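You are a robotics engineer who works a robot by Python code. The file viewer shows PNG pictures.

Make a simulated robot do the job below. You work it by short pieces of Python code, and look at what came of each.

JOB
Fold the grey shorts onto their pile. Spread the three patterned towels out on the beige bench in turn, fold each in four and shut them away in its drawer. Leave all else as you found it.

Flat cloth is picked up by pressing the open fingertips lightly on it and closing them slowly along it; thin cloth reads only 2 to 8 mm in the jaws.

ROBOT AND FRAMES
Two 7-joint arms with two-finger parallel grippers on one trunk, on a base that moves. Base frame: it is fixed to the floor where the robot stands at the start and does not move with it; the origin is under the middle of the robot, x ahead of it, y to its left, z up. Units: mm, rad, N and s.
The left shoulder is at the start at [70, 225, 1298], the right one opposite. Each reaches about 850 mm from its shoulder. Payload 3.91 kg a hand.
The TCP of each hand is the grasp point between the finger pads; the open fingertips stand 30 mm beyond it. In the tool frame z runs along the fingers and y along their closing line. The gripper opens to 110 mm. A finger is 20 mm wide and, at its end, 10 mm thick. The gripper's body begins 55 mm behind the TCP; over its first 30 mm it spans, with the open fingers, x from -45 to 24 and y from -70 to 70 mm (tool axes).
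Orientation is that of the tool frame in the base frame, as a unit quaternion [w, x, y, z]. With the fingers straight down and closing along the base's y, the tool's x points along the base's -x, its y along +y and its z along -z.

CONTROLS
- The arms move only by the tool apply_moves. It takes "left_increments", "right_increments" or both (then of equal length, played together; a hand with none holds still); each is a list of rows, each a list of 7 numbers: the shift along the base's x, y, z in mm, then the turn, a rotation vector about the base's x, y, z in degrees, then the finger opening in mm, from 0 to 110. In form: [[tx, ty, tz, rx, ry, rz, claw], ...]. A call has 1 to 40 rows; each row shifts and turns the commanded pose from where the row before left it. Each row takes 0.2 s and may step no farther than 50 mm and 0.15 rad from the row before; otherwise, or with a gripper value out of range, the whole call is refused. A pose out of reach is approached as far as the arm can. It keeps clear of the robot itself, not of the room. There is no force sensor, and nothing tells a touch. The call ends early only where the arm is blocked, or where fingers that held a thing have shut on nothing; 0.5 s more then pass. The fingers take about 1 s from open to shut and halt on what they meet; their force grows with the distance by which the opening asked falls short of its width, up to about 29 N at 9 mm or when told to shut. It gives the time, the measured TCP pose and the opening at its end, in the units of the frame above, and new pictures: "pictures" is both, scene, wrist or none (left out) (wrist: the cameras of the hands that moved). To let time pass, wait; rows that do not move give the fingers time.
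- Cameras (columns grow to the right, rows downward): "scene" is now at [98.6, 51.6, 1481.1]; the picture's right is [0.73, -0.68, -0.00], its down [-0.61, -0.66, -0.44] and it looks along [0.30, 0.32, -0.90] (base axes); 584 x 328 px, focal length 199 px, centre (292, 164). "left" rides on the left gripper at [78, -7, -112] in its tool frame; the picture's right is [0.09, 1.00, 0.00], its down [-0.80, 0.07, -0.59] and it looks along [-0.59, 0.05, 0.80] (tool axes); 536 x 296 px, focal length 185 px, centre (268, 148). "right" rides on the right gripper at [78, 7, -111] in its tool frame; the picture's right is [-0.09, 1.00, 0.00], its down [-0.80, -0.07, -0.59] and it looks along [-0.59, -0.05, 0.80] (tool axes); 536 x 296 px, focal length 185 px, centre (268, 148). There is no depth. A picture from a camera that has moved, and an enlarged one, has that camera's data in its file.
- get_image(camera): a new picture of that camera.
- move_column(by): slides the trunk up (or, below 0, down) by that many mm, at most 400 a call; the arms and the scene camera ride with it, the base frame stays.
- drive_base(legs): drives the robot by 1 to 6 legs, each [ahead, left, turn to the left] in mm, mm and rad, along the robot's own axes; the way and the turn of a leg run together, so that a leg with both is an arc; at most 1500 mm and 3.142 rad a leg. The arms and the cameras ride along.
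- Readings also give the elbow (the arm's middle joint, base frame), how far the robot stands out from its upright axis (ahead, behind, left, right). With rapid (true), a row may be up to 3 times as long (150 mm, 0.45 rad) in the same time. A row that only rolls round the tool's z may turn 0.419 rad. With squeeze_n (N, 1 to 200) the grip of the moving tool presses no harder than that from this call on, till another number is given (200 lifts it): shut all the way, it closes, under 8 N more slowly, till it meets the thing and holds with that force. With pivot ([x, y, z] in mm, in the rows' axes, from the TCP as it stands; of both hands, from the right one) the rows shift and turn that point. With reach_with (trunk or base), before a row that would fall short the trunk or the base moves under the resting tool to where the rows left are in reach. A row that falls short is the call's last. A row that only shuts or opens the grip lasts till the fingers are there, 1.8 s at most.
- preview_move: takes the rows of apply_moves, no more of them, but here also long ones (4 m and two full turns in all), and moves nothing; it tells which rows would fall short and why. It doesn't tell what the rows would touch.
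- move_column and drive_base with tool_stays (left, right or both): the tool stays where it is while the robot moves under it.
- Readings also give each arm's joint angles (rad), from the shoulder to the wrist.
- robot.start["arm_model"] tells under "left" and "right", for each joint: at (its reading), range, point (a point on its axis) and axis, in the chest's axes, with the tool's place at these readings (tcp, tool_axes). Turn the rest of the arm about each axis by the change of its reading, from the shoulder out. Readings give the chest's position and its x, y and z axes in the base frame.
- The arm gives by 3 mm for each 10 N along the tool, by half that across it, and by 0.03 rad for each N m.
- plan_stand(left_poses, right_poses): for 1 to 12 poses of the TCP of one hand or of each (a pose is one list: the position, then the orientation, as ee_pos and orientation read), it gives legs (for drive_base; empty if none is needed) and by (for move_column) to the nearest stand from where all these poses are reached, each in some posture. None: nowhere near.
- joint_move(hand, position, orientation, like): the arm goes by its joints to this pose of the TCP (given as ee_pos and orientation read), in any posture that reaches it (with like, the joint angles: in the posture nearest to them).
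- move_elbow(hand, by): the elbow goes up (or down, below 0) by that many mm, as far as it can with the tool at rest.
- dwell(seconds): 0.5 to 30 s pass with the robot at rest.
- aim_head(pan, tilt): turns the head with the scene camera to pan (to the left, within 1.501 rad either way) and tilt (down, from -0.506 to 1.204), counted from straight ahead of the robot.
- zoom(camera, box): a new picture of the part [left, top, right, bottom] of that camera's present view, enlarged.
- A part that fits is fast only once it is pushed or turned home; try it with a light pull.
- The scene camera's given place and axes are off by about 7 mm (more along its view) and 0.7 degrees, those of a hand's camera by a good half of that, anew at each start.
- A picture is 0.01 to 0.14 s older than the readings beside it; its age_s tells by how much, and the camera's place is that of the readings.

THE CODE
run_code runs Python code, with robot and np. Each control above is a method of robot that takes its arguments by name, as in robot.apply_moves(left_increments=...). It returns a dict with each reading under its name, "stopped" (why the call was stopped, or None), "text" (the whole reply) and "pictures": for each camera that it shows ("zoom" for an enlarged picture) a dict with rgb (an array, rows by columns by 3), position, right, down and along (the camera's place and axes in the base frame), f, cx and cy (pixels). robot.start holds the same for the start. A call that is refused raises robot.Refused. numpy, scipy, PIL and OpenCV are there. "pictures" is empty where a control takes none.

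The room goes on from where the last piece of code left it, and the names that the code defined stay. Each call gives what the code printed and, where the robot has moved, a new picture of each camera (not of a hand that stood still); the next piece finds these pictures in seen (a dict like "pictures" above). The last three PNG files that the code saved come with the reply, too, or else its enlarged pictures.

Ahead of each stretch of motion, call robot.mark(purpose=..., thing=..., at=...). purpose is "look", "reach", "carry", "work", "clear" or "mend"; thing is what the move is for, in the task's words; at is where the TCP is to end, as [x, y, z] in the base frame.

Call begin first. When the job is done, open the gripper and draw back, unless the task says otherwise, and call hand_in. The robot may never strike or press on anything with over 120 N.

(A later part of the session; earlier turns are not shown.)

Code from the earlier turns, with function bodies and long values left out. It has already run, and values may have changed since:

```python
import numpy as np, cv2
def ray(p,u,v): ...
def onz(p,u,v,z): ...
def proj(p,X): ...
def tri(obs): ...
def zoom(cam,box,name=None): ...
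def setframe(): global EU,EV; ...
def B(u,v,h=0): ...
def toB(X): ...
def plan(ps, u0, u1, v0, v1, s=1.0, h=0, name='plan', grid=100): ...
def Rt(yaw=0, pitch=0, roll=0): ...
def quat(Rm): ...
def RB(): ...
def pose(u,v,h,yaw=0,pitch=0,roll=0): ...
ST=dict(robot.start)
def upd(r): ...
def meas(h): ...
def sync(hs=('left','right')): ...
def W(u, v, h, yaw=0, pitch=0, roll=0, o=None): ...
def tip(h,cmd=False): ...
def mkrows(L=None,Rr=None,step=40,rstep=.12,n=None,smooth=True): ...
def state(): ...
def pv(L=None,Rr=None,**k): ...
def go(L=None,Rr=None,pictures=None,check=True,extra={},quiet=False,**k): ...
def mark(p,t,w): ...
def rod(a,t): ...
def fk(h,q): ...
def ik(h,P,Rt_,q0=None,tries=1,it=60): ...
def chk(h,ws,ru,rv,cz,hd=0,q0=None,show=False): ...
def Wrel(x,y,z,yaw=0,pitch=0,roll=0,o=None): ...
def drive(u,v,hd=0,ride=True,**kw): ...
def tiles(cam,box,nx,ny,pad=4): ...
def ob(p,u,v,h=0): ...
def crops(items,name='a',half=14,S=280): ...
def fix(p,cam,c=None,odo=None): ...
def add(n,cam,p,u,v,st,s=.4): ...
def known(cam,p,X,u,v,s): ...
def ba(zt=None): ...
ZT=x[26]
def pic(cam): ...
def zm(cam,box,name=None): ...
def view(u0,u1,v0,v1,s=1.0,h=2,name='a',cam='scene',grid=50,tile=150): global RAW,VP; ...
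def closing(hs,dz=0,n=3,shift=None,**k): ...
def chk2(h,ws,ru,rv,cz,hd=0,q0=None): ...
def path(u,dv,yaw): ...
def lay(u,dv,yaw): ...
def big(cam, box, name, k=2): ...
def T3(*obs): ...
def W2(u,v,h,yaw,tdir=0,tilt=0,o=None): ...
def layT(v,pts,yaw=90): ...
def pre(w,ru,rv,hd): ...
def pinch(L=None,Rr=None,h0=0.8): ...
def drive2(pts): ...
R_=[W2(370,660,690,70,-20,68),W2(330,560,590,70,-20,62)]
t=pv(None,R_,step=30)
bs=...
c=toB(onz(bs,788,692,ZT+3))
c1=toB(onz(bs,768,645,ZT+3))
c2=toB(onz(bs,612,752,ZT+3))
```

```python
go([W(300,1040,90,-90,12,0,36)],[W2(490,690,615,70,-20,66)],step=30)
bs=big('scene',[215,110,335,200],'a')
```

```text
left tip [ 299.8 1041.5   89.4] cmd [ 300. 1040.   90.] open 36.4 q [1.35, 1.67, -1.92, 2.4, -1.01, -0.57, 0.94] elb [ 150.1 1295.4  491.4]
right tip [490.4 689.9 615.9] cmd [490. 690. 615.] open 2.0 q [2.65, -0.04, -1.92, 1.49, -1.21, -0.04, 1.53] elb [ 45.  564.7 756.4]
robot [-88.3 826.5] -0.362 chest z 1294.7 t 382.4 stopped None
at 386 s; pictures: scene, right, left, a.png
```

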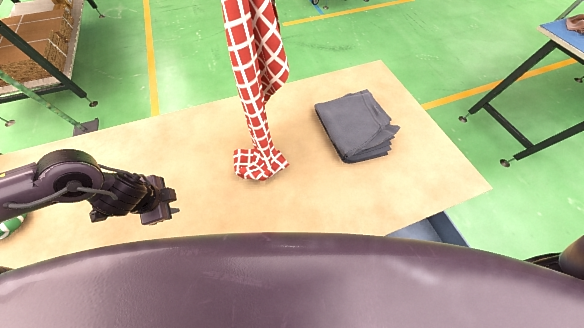

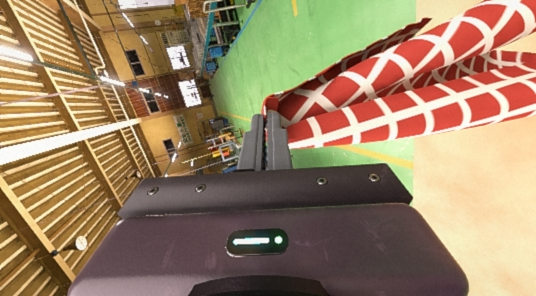

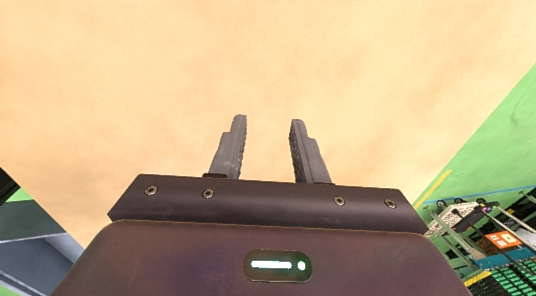

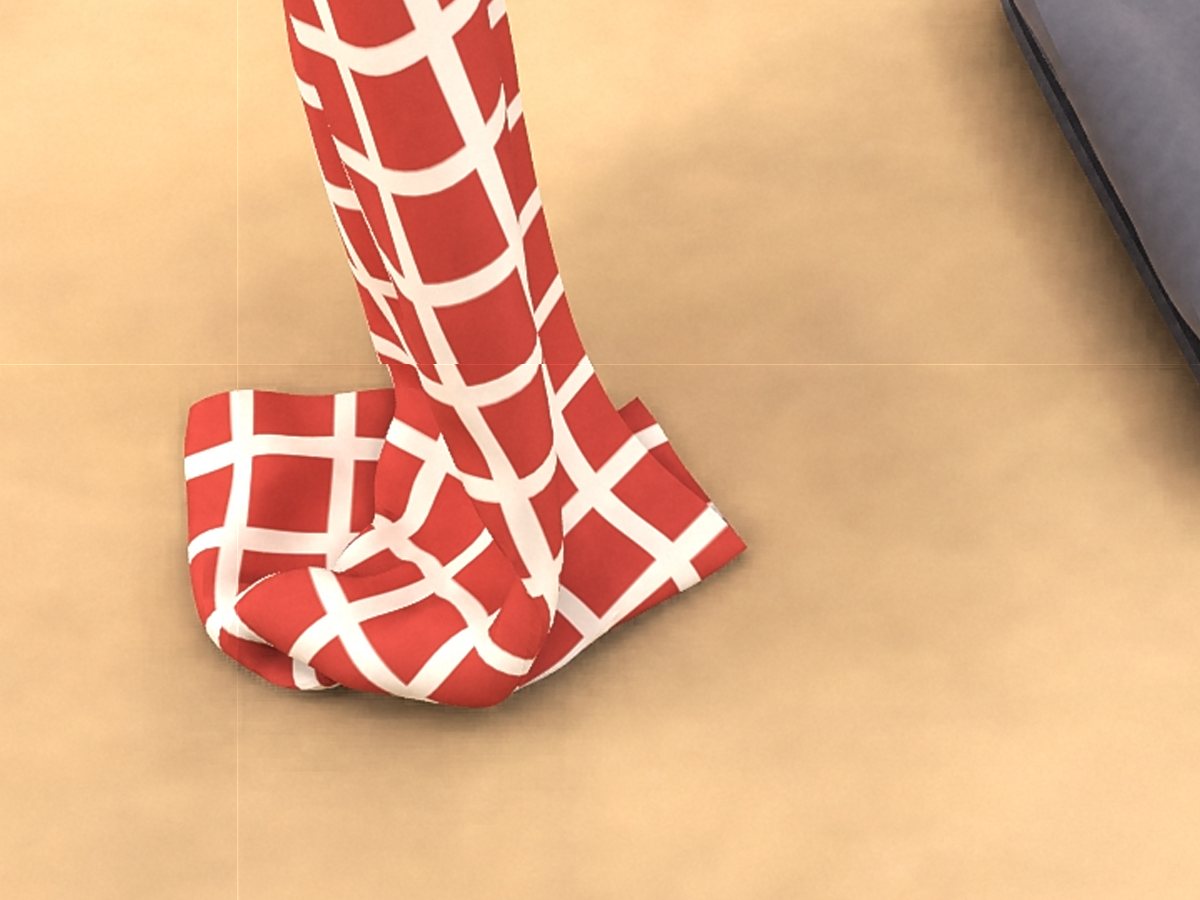

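```python
bs2=big('scene',[190,0,330,190],'a');rb=big('right',[250,0,536,160],'b')
```

```text
at 387 s; pictures: a.png, b.png
```

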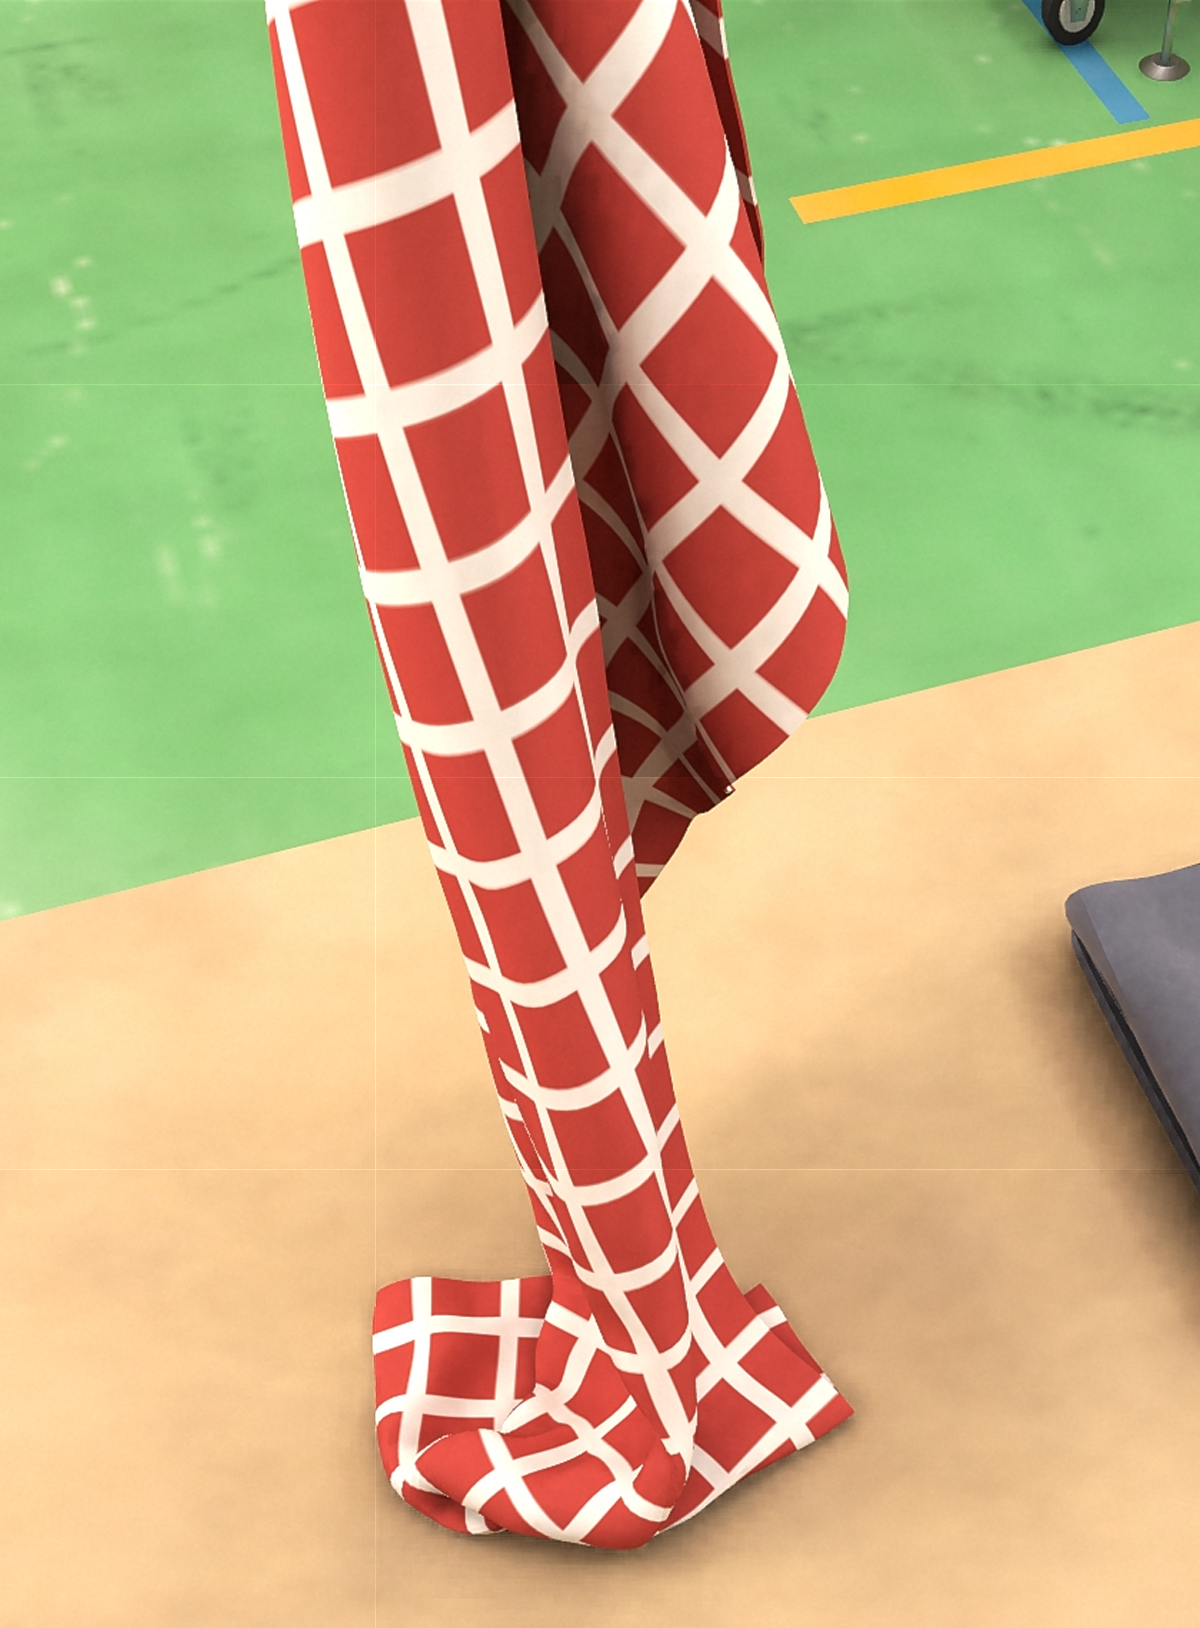

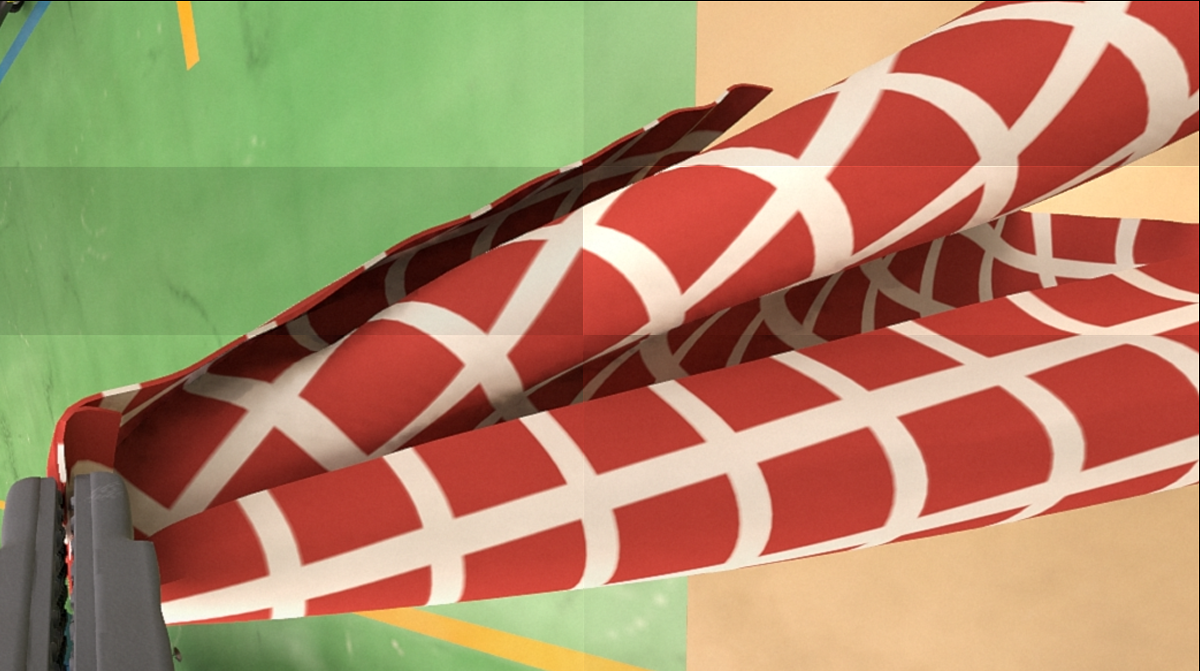

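```python
R_=[W2(450,690,765,75,-15,74)]
go(None,R_,step=30);upd(robot.dwell(seconds=1.0));bs=big('scene',[215,110,335,200],'a')
```

```text
left tip [ 299.6 1041.4   89.4] cmd [ 300. 1040.   90.] open 36.4 q [1.35, 1.67, -1.92, 2.4, -1.02, -0.57, 0.94] elb [ 150.1 1295.4  491.4]
right tip [449.9 690.4 764.5] cmd [450. 690. 765.] open 2.0 q [2.83, 0.07, -1.84, 1.38, -1.21, 0.04, 1.3] elb [-12.4 555.1 780.4]
robot [-88.3 826.5] -0.362 chest z 1293.9 t 389.7 stopped None
at 394 s; pictures: scene, right, a.png
```

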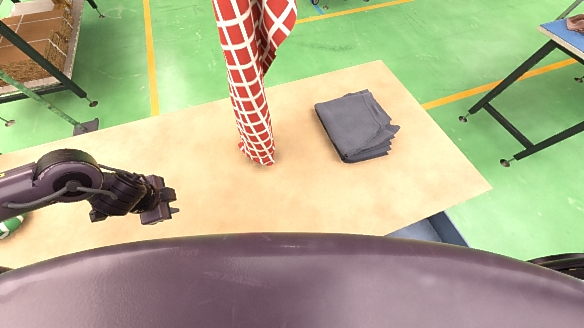

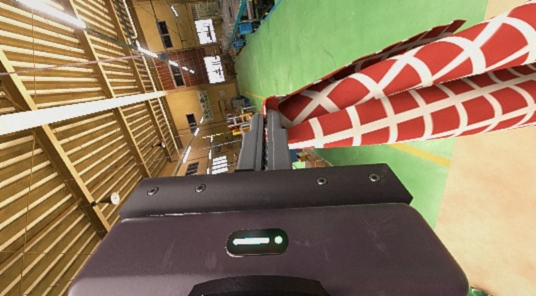

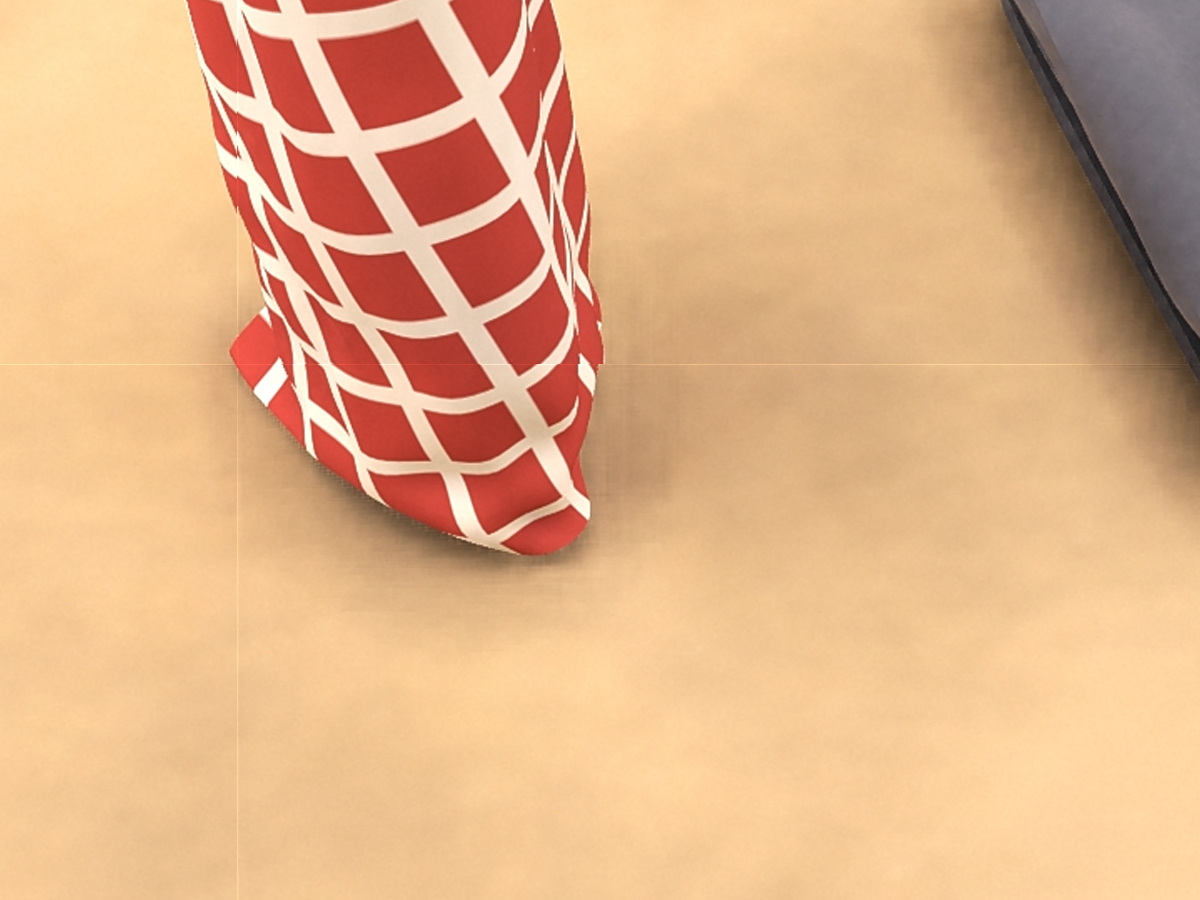

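```python
R_=[W2(430,660,795,78,-12,74),W2(480,715,745,92,2,72),W2(550,800,650,110,20,68)]
t=pv(None,R_,step=25)
if 'fall short' not in t:
    go(None,R_,step=25);bs=big('scene',[195,100,315,190],'a')
```

```text
12 rows: every row is in reach
left tip [ 299.9 1041.5   89.3] cmd [ 300. 1040.   90.] open 36.4 q [1.35, 1.67, -1.92, 2.4, -1.02, -0.57, 0.94] elb [ 150.1 1295.4  490.4]
right tip [551.2 799.9 649. ] cmd [550. 800. 650.] open 2.0 q [2.38, 0.1, -1.75, 1.32, -0.7, 0.04, 0.85] elb [ 89.7 505.4 710.4]
robot [-88.3 826.5] -0.362 chest z 1293.6 t 398.2 stopped None
at 402 s; pictures: scene, right, a.png
```

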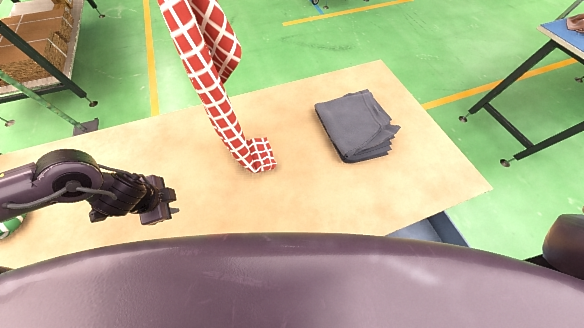

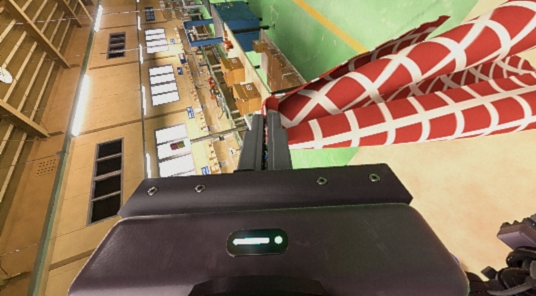

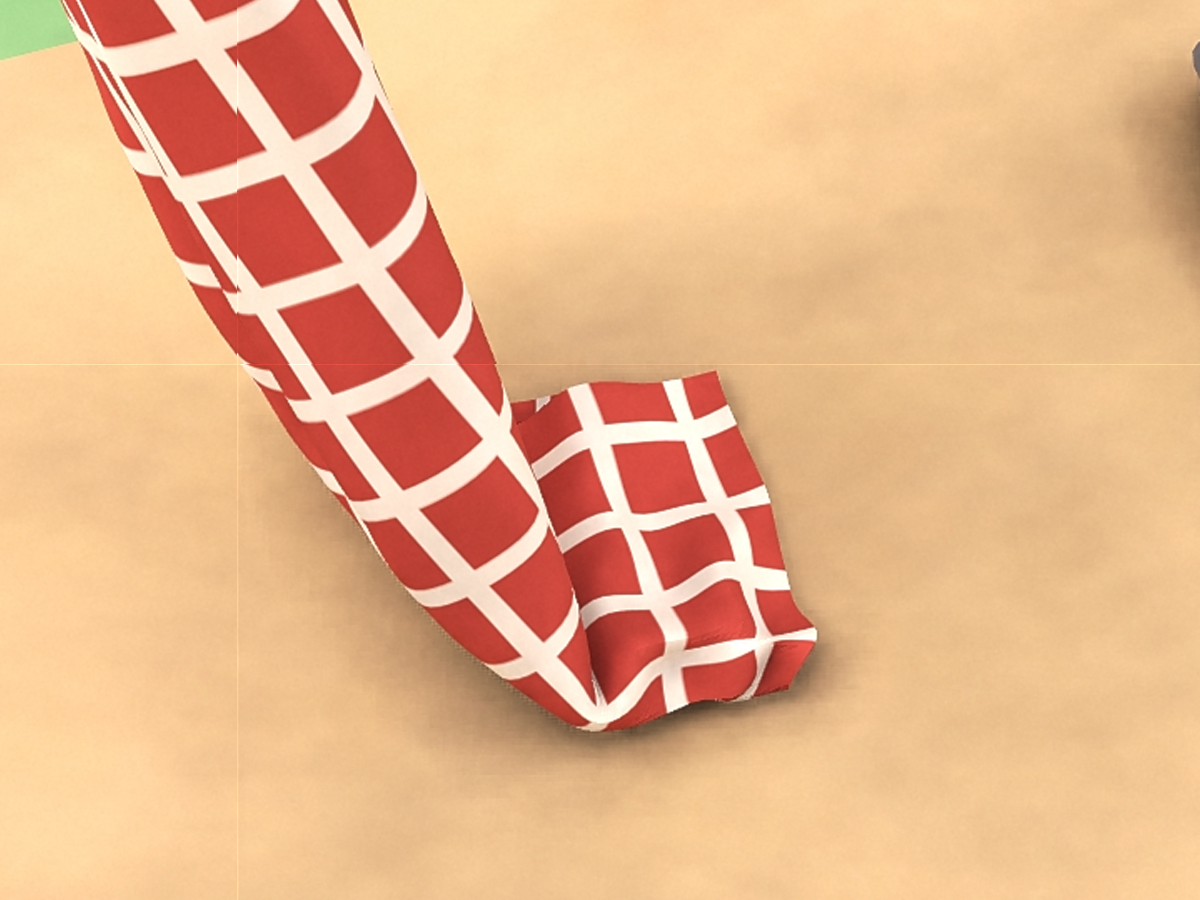

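```python
c=toB(onz(bs,717,371,ZT+4));c1=toB(onz(bs,585,383,ZT+4));c2=toB(onz(bs,766,495,ZT+4));print(c,c1,c2)
es=(c2-c)[:2];es/=np.linalg.norm(es);el=np.array([es[1],-es[0]]);ang=np.degrees(np.arctan2(el[1],el[0]));print(ang)
g=c[:2]+15*el+24*es;yawB=ang-180
mark('reach','red checked towel',W(g[0],g[1],2,yawB))
go([W(300,850,100,-95,8,0,36),W(350,700,85,yawB,0,0,36),W(g[0],g[1],35,yawB,0,0,36)],None)
view(g[0]-70,g[0]+70,g[1]-70,g[1]+70,s=5,cam='left',h=4,name='a',tile=250,grid=10);print(g,yawB)
```

```text
[491.9 706.8   4. ] [504.5 758.5   4. ] [429.3 706.1   4. ]
90.68145344638566
left tip [467.4 722.9  35. ] cmd [467.7 721.5  35. ] open 36.4 q [1.45, 0.24, -1.98, 1.09, -1.13, 0.09, 1.27] elb [348.5 956.7 453.4]
right tip [550.  799.5 649.9] cmd [550. 800. 650.] open 2.0 q [2.38, 0.1, -1.75, 1.33, -0.7, 0.03, 0.86] elb [ 89.9 506.4 712.4]
robot [-88.3 826.6] -0.362 chest z 1294.8 t 406.2 stopped None
[467.7 721.5] -89.31854655361434
at 408 s; pictures: scene, left, a.png
```

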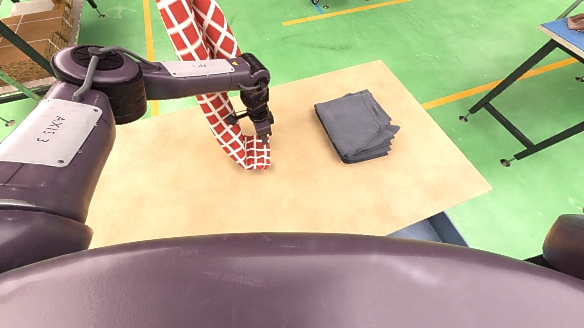

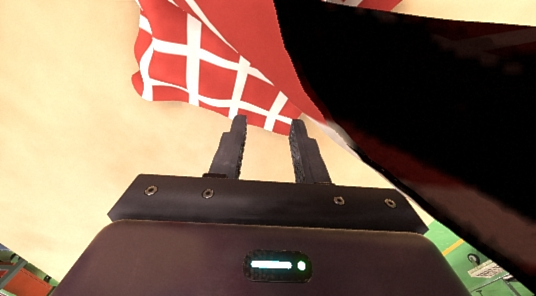

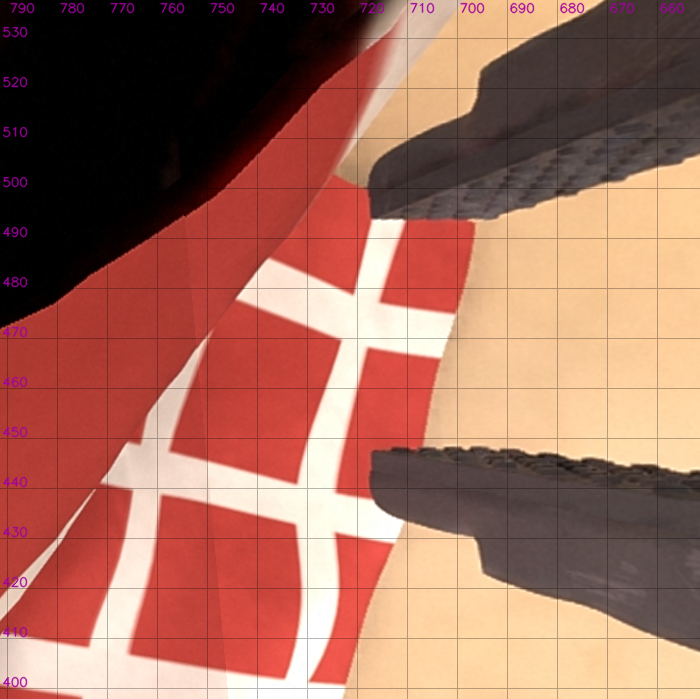

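```python
pinch((471,721,-103,36),None,h0=1.0)
zm('left',[200,70,340,160],'a');
```

```text
left tip [471.1 720.7   3. ] cmd [471. 721.   1.] open 4.2 q [1.41, 0.18, -2.06, 0.99, -1.04, 0.13, 1.02] elb [341.7 940.6 438.4]
right tip [550.4 799.3 649.8] cmd [550. 800. 650.] open 2.0 q [2.38, 0.1, -1.75, 1.33, -0.7, 0.04, 0.86] elb [ 89.9 506.4 712.4]
robot [-88.3 826.5] -0.362 chest z 1294.9 t 414.2 stopped None
at 414 s; pictures: scene, left, a.png
```

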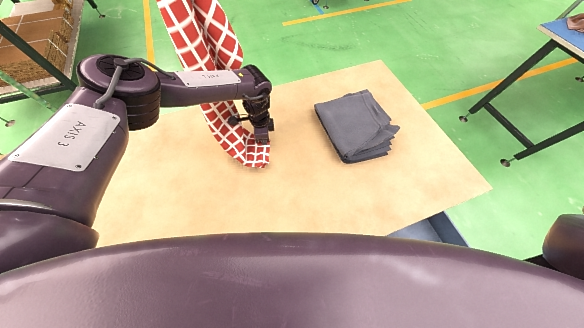

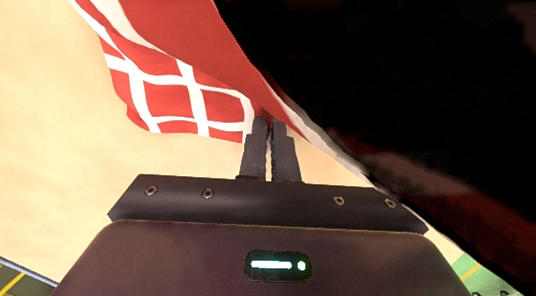

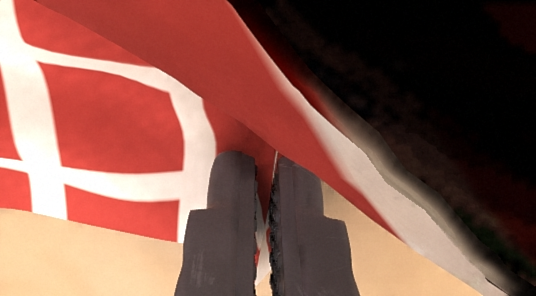

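```python
go([W(450,725,70,-110,0),W(430,760,150,-130,0)],[W2(560,720,650,95,5,68),W2(550,600,630,80,-10,64)],step=30)
bs=big('scene',[195,70,355,200],'a');lb=big('left',[100,0,440,190],'b')
```

```text
left tip [429.6 760.8 149.7] cmd [430. 760. 150.] open 2.6 q [1.78, 0.46, -2.03, 1.6, -1.2, 0.16, 0.79] elb [ 351.6 1023.1  543.4]
right tip [549.5 600.6 630.8] cmd [550. 600. 630.] open 2.0 q [2.44, 0.24, -1.87, 1.38, -1.03, -0.09, 1.04] elb [ 61.7 471.6 718.4]
robot [-88.3 826.5] -0.362 chest z 1293.9 t 416.7 stopped None
at 421 s; pictures: scene, right, left, a.png, b.png
```

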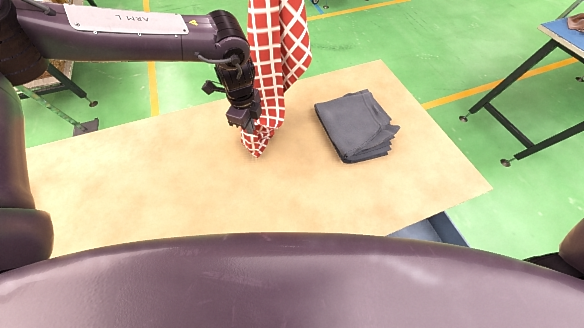

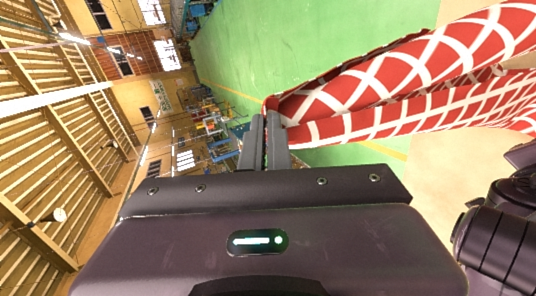

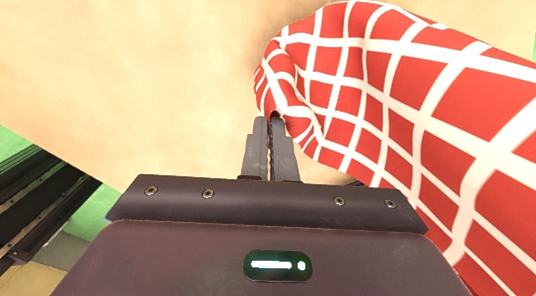

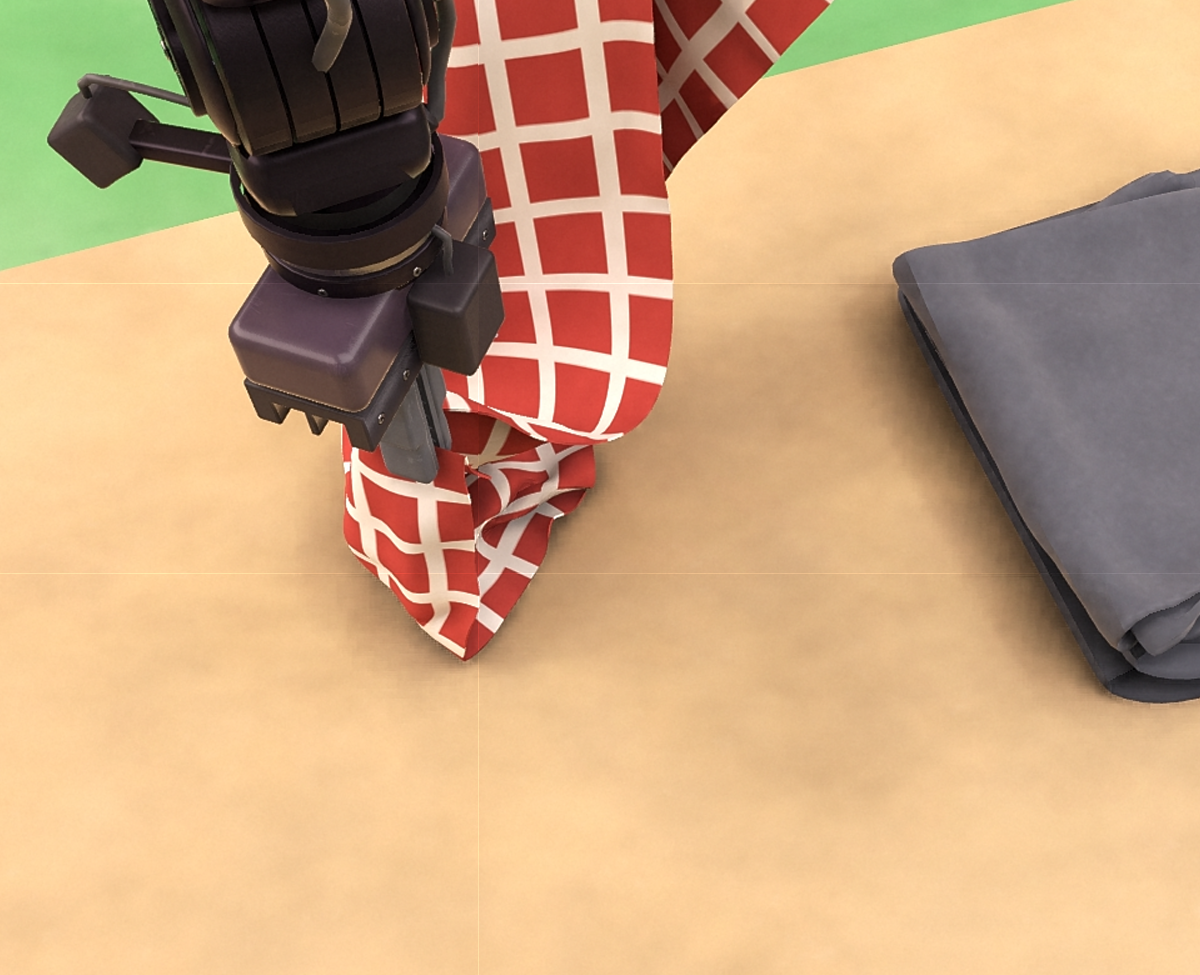

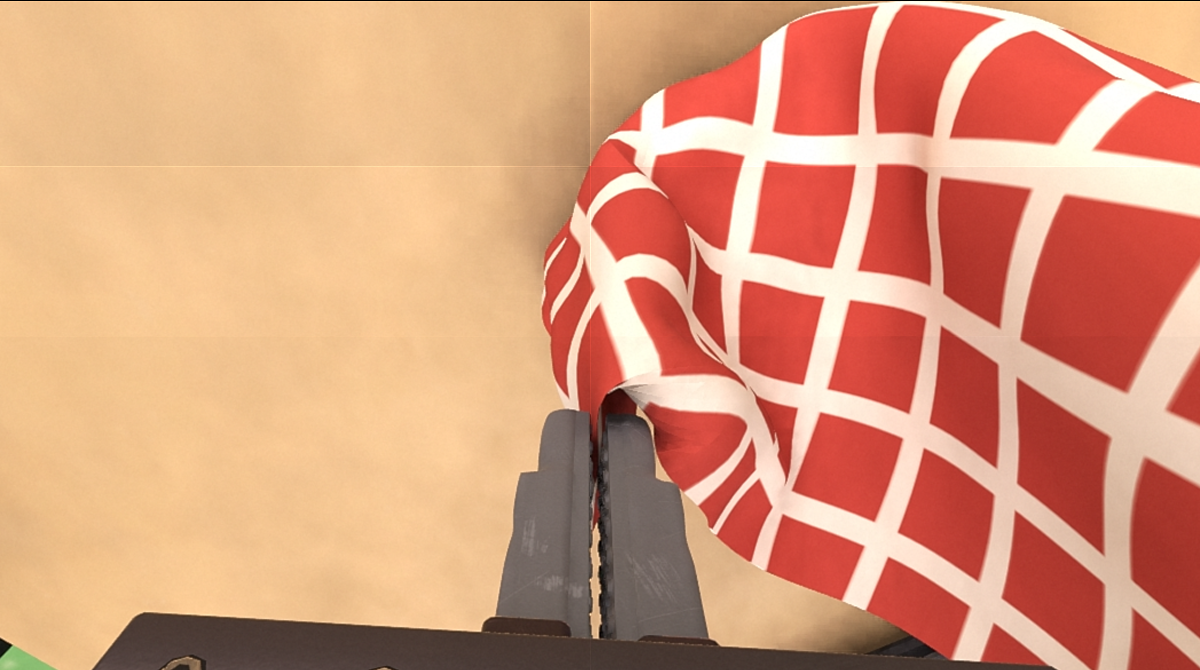

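```python
mark('mend','red checked towel',W(495,1370,385,90,48))
L_=[Wrel(510,190,ZT+330,-190,20),Wrel(490,330,ZT+470,-270,50)];R_=[Wrel(590,-130,ZT+570,90,60),Wrel(490,-330,ZT+470,90,50)]
t=pv(L_,R_,rstep=.14)
if 'fall short' not in t:
    go(L_,R_,rstep=.14,quiet=True);drive(-204,985,0)
    go([W(495,1365,385,90,48)],[W(495,605,385,90,48)],step=30)
    bs=big('scene',[120,10,460,150],'a')
```

```text
22 rows: every row is in reach
left tip [ 309.4 1314.2  450.7] cmd [ 309.4 1314.2  450.7] open 2.6 q [2.64, 1.47, -2.06, 2.24, -1.32, -0.16, -2.4] elb [-102.5 1505.4  532.4]
right tip [305.3 654.2 452. ] cmd [305.3 654.2 452. ] open 2.0 q [2.63, 1.46, -2.05, 2.25, -1.33, -0.16, 0.76] elb [-103.2  462.   534.4]
robot [-204.3  984.9] 0.001 chest z 1294.0 t 429.0 stopped None
left tip [ 497.9 1361.3  382.9] cmd [ 495. 1365.  385.] open 2.6 q [2.23, 1.06, -2.19, 1.55, -0.78, -0.07, -2.65] elb [   1.7 1461.4  585.4]
right tip [498.5 607.  383.1] cmd [495. 605. 385.] open 2.0 q [2.18, 1.06, -2.12, 1.54, -0.81, -0.09, 0.48] elb [  3.4 504.8 579.4]
robot [-204.2  984.8] -0.001 chest z 1294.1 t 431.8 stopped None
at 435 s; pictures: scene, right, left, a.png
```

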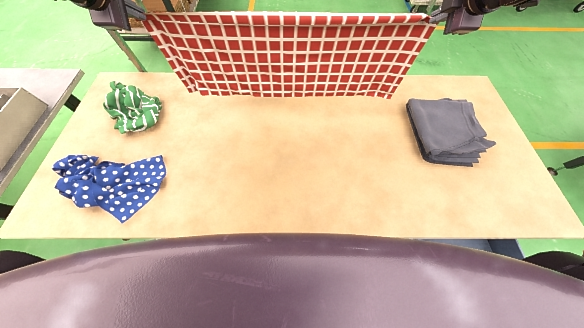

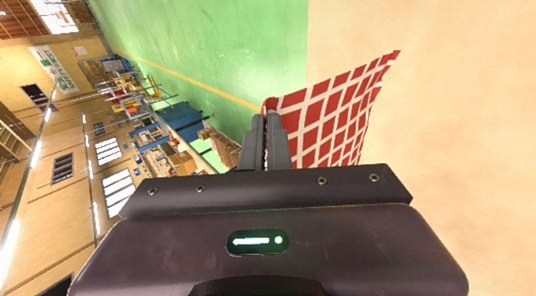

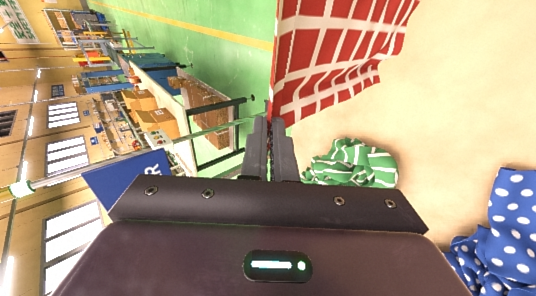

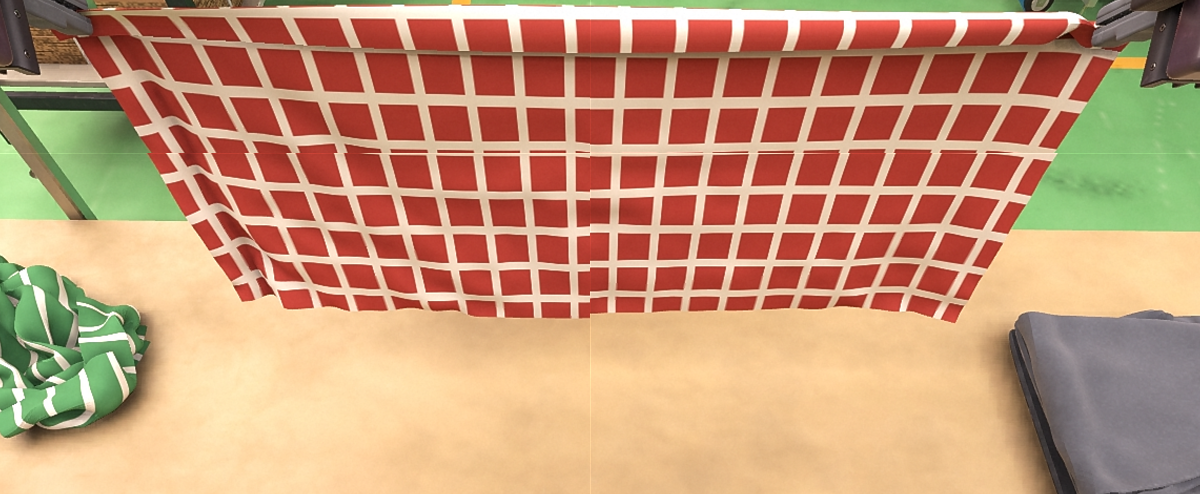

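```python
ps=(46,38,28,24,25)
pts=[(u,h,p) for (u,h),p in zip([(505,335),(440,245),(320,135),(200,58),(142,36)],ps)]
L_=layT(1360,pts,92);R_=layT(608,pts)
t=pv(L_,R_,step=35)
if 'fall short' not in t:
    go(L_,R_,step=35);view(50,600,520,1450,s=1.4,h=2);lb=zm('left',[170,0,400,170],'b')
```

```text
18 rows: every row is in reach
left tip [ 141.8 1358.3   35.1] cmd [ 142. 1360.   36.] open 2.6 q [1.11, 1.68, -1.99, 2.15, -0.28, -0.47, -3.02] elb [-149.6 1508.3  494.4]
right tip [142.3 608.1  35.3] cmd [142. 608.  36.] open 2.0 q [1.29, 1.68, -2.15, 2.15, -0.31, -0.48, 0.09] elb [-154.5  458.5  489.4]
robot [-204.2  984.8] -0.001 chest z 1294.1 t 441.0 stopped None
at 441 s; pictures: scene, right, left, a.png, b.png
```

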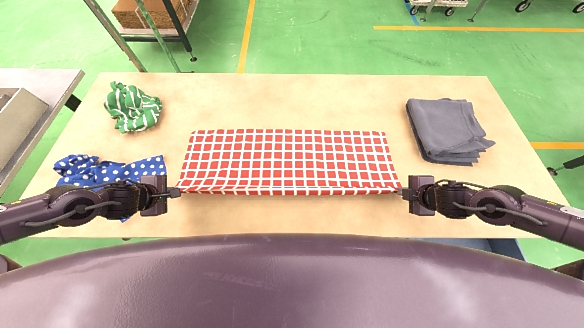

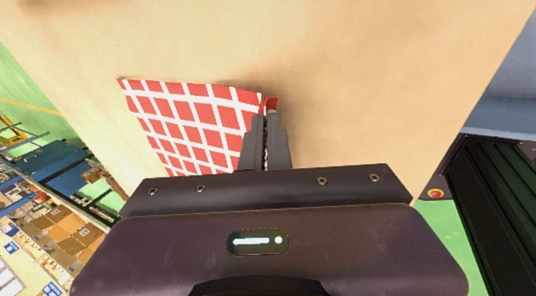

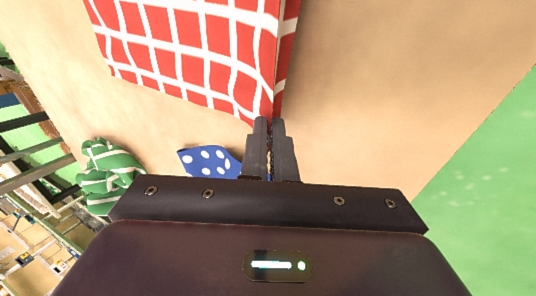

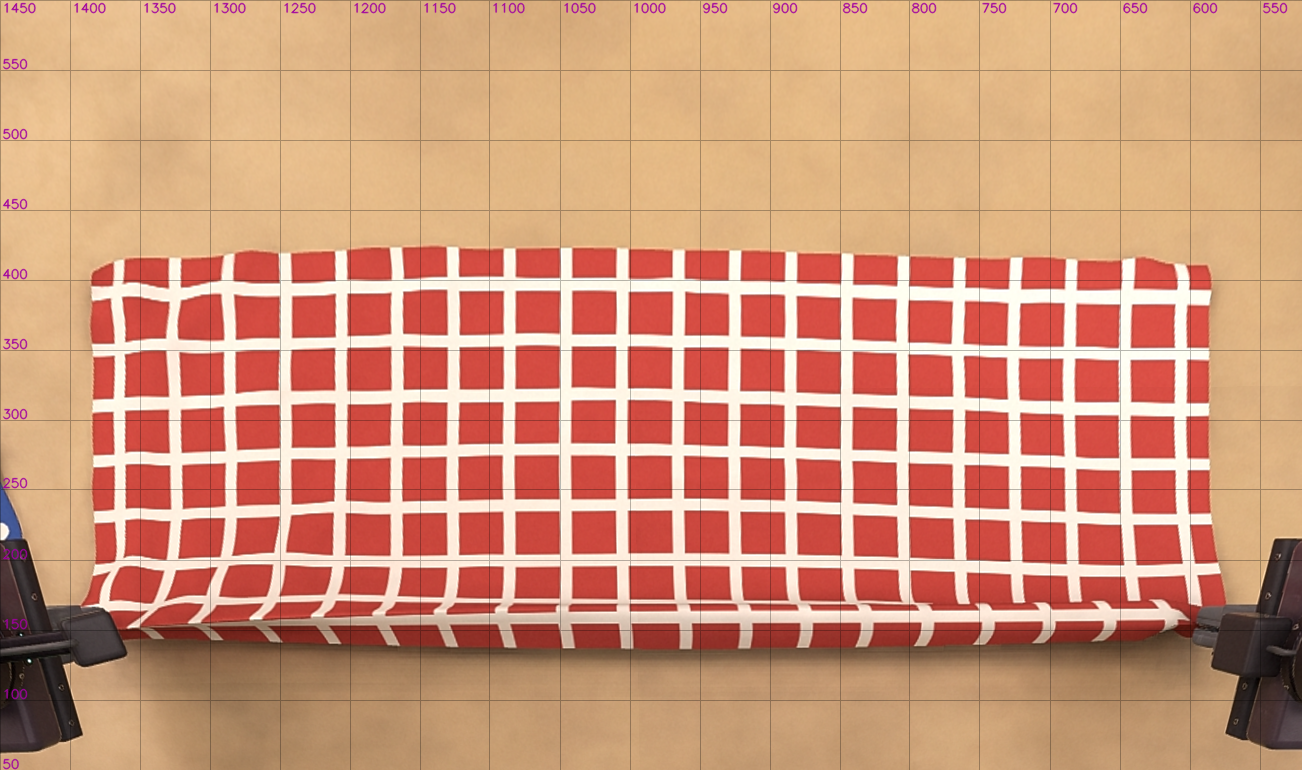

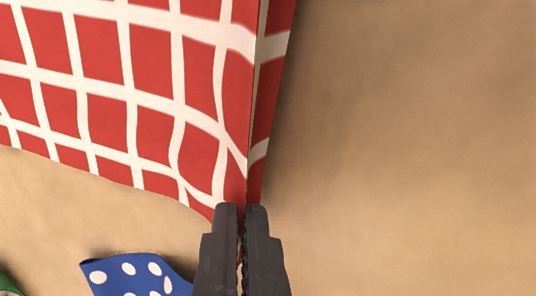

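```python
state()
p=pic('scene')
from PIL import Image
Image.fromarray(p['rgb']).resize((1168,656),Image.LANCZOS).save('s.png')
```

```text
left tip [ 141.8 1358.3   35.1] cmd [ 142. 1360.   36.] open 2.6 q [1.11, 1.68, -1.99, 2.15, -0.28, -0.47, -3.02] elb [-149.6 1508.3  494.4]
right tip [142.3 608.1  35.3] cmd [142. 608.  36.] open 2.0 q [1.29, 1.68, -2.15, 2.15, -0.31, -0.48, 0.09] elb [-154.5  458.5  489.4]
robot [-204.2  984.8] -0.001 chest z 1294.1 t 441.0 stopped None
at 441 s; pictures: s.png
```

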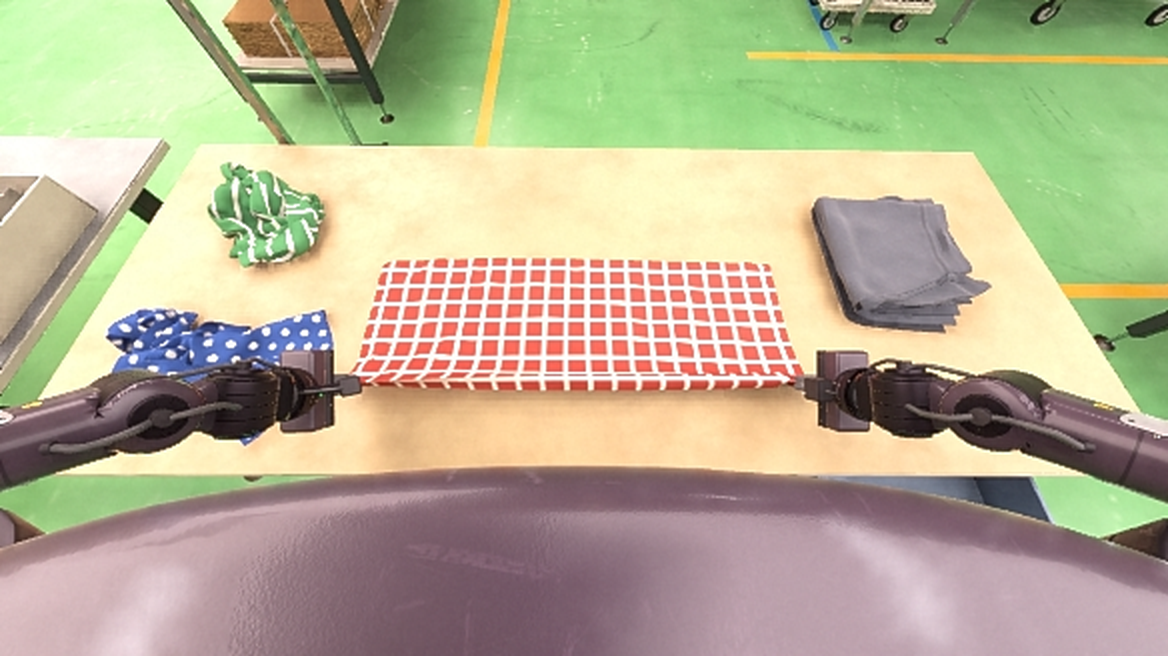

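```python
a=pic('left');b=pic('right')
Image.fromarray(np.vstack([cv2.resize(a['rgb'],None,fx=2,fy=2,interpolation=cv2.INTER_CUBIC),cv2.resize(b['rgb'],None,fx=2,fy=2,interpolation=cv2.INTER_CUBIC)])).save('h.png')
view(50,480,540,1440,s=1.3,name='a')
```

```text
at 441 s; pictures: h.png, a.png
```

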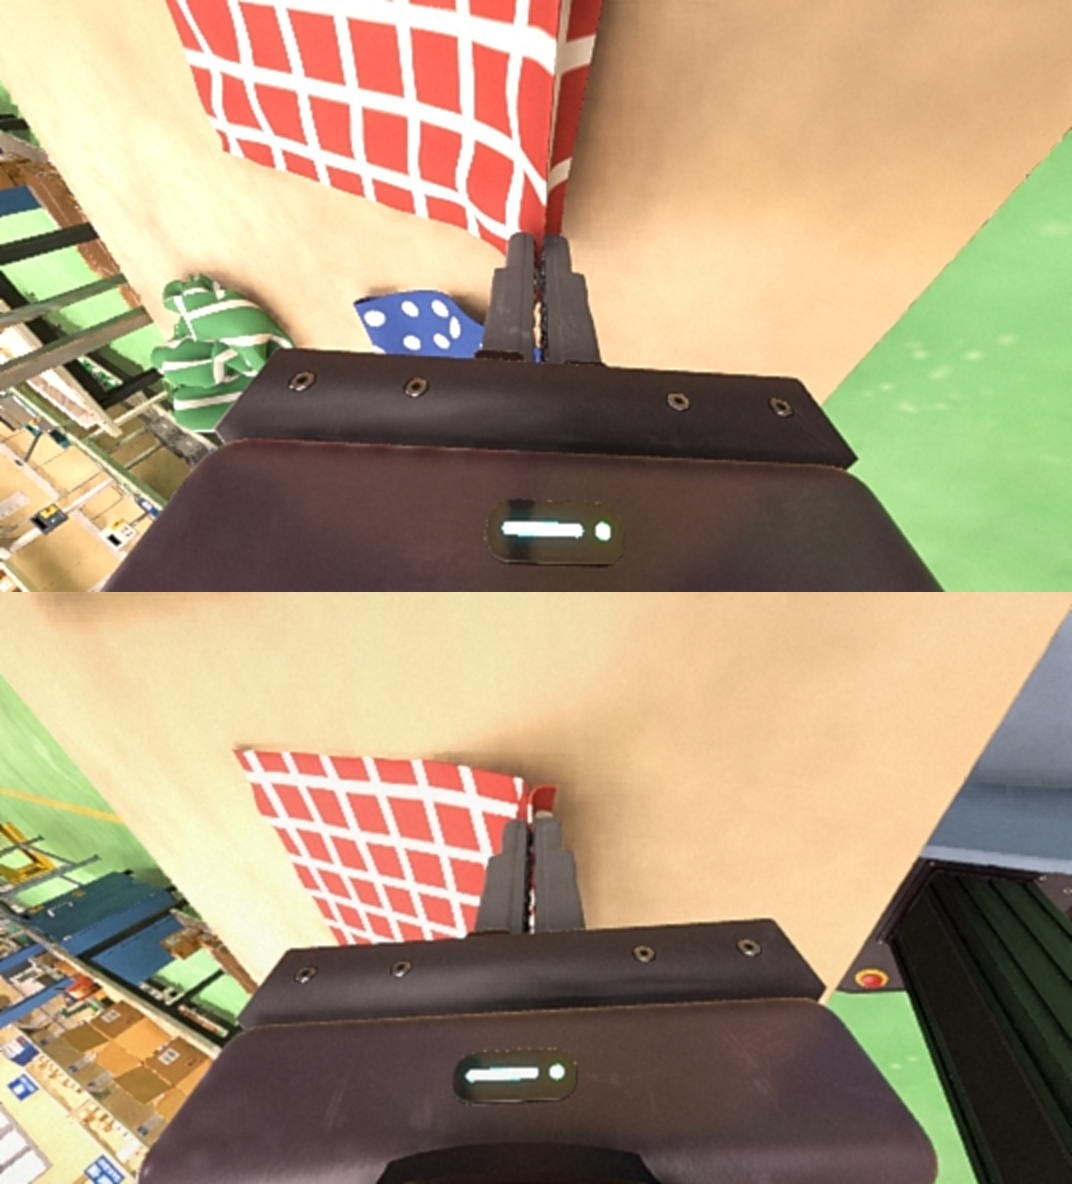

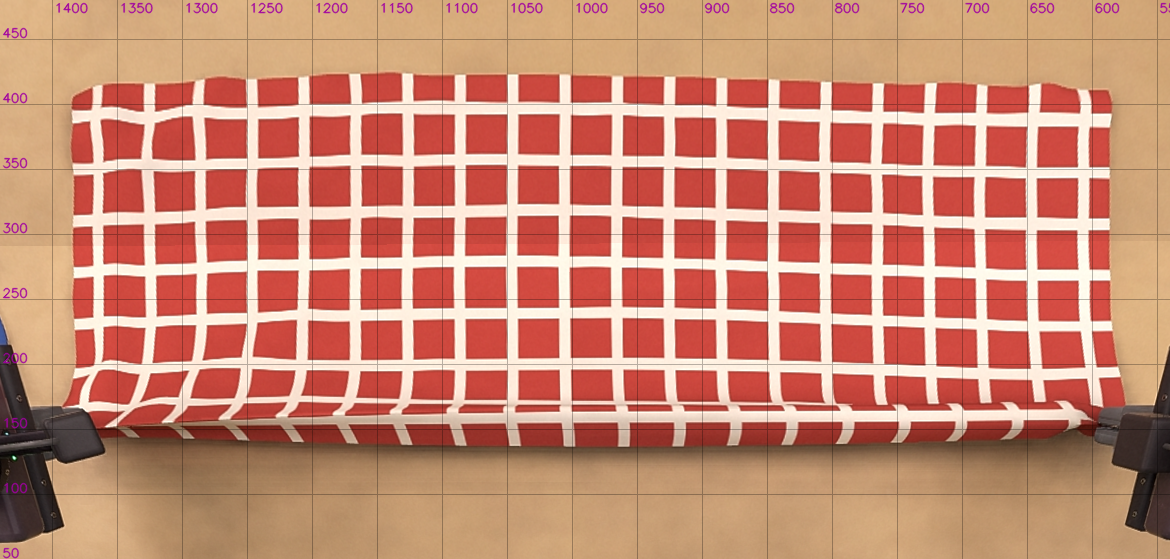

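```python
def both(pts,vl=1360,vr=608): return [W(u,vl,h,92,p,0,o) for u,h,p,o in pts],[W(u,vr,h,90,p,0,o) for u,h,p,o in pts]
L,Rr=both([(147,20,23,None),(140,10,20,None)])
mark('work','red checked towel',Rr[-1]);go(L,Rr,step=9,quiet=True)
L,Rr=both([(137,10,20,14),(124,17,18,40),(112,80,12,44)])
mark('clear','red checked towel',Rr[-1]);go(L,Rr,n=[3,3,3])
view(50,480,540,1440,s=1.3,name='a');
```

```text
left tip [ 112.4 1359.6   79.5] cmd [ 112. 1360.   80.] open 42.7 q [1.21, 1.72, -1.78, 2.24, -0.87, -0.38, -2.74] elb [-159.8 1508.   501.4]
right tip [113.7 608.2  79. ] cmd [112. 608.  80.] open 42.7 q [1.38, 1.72, -1.94, 2.23, -0.89, -0.38, 0.36] elb [-163.6  459.   493.4]
robot [-204.3  984.8] -0.001 chest z 1294.1 t 445.6 stopped None
at 446 s; pictures: scene, right, left, a.png
```

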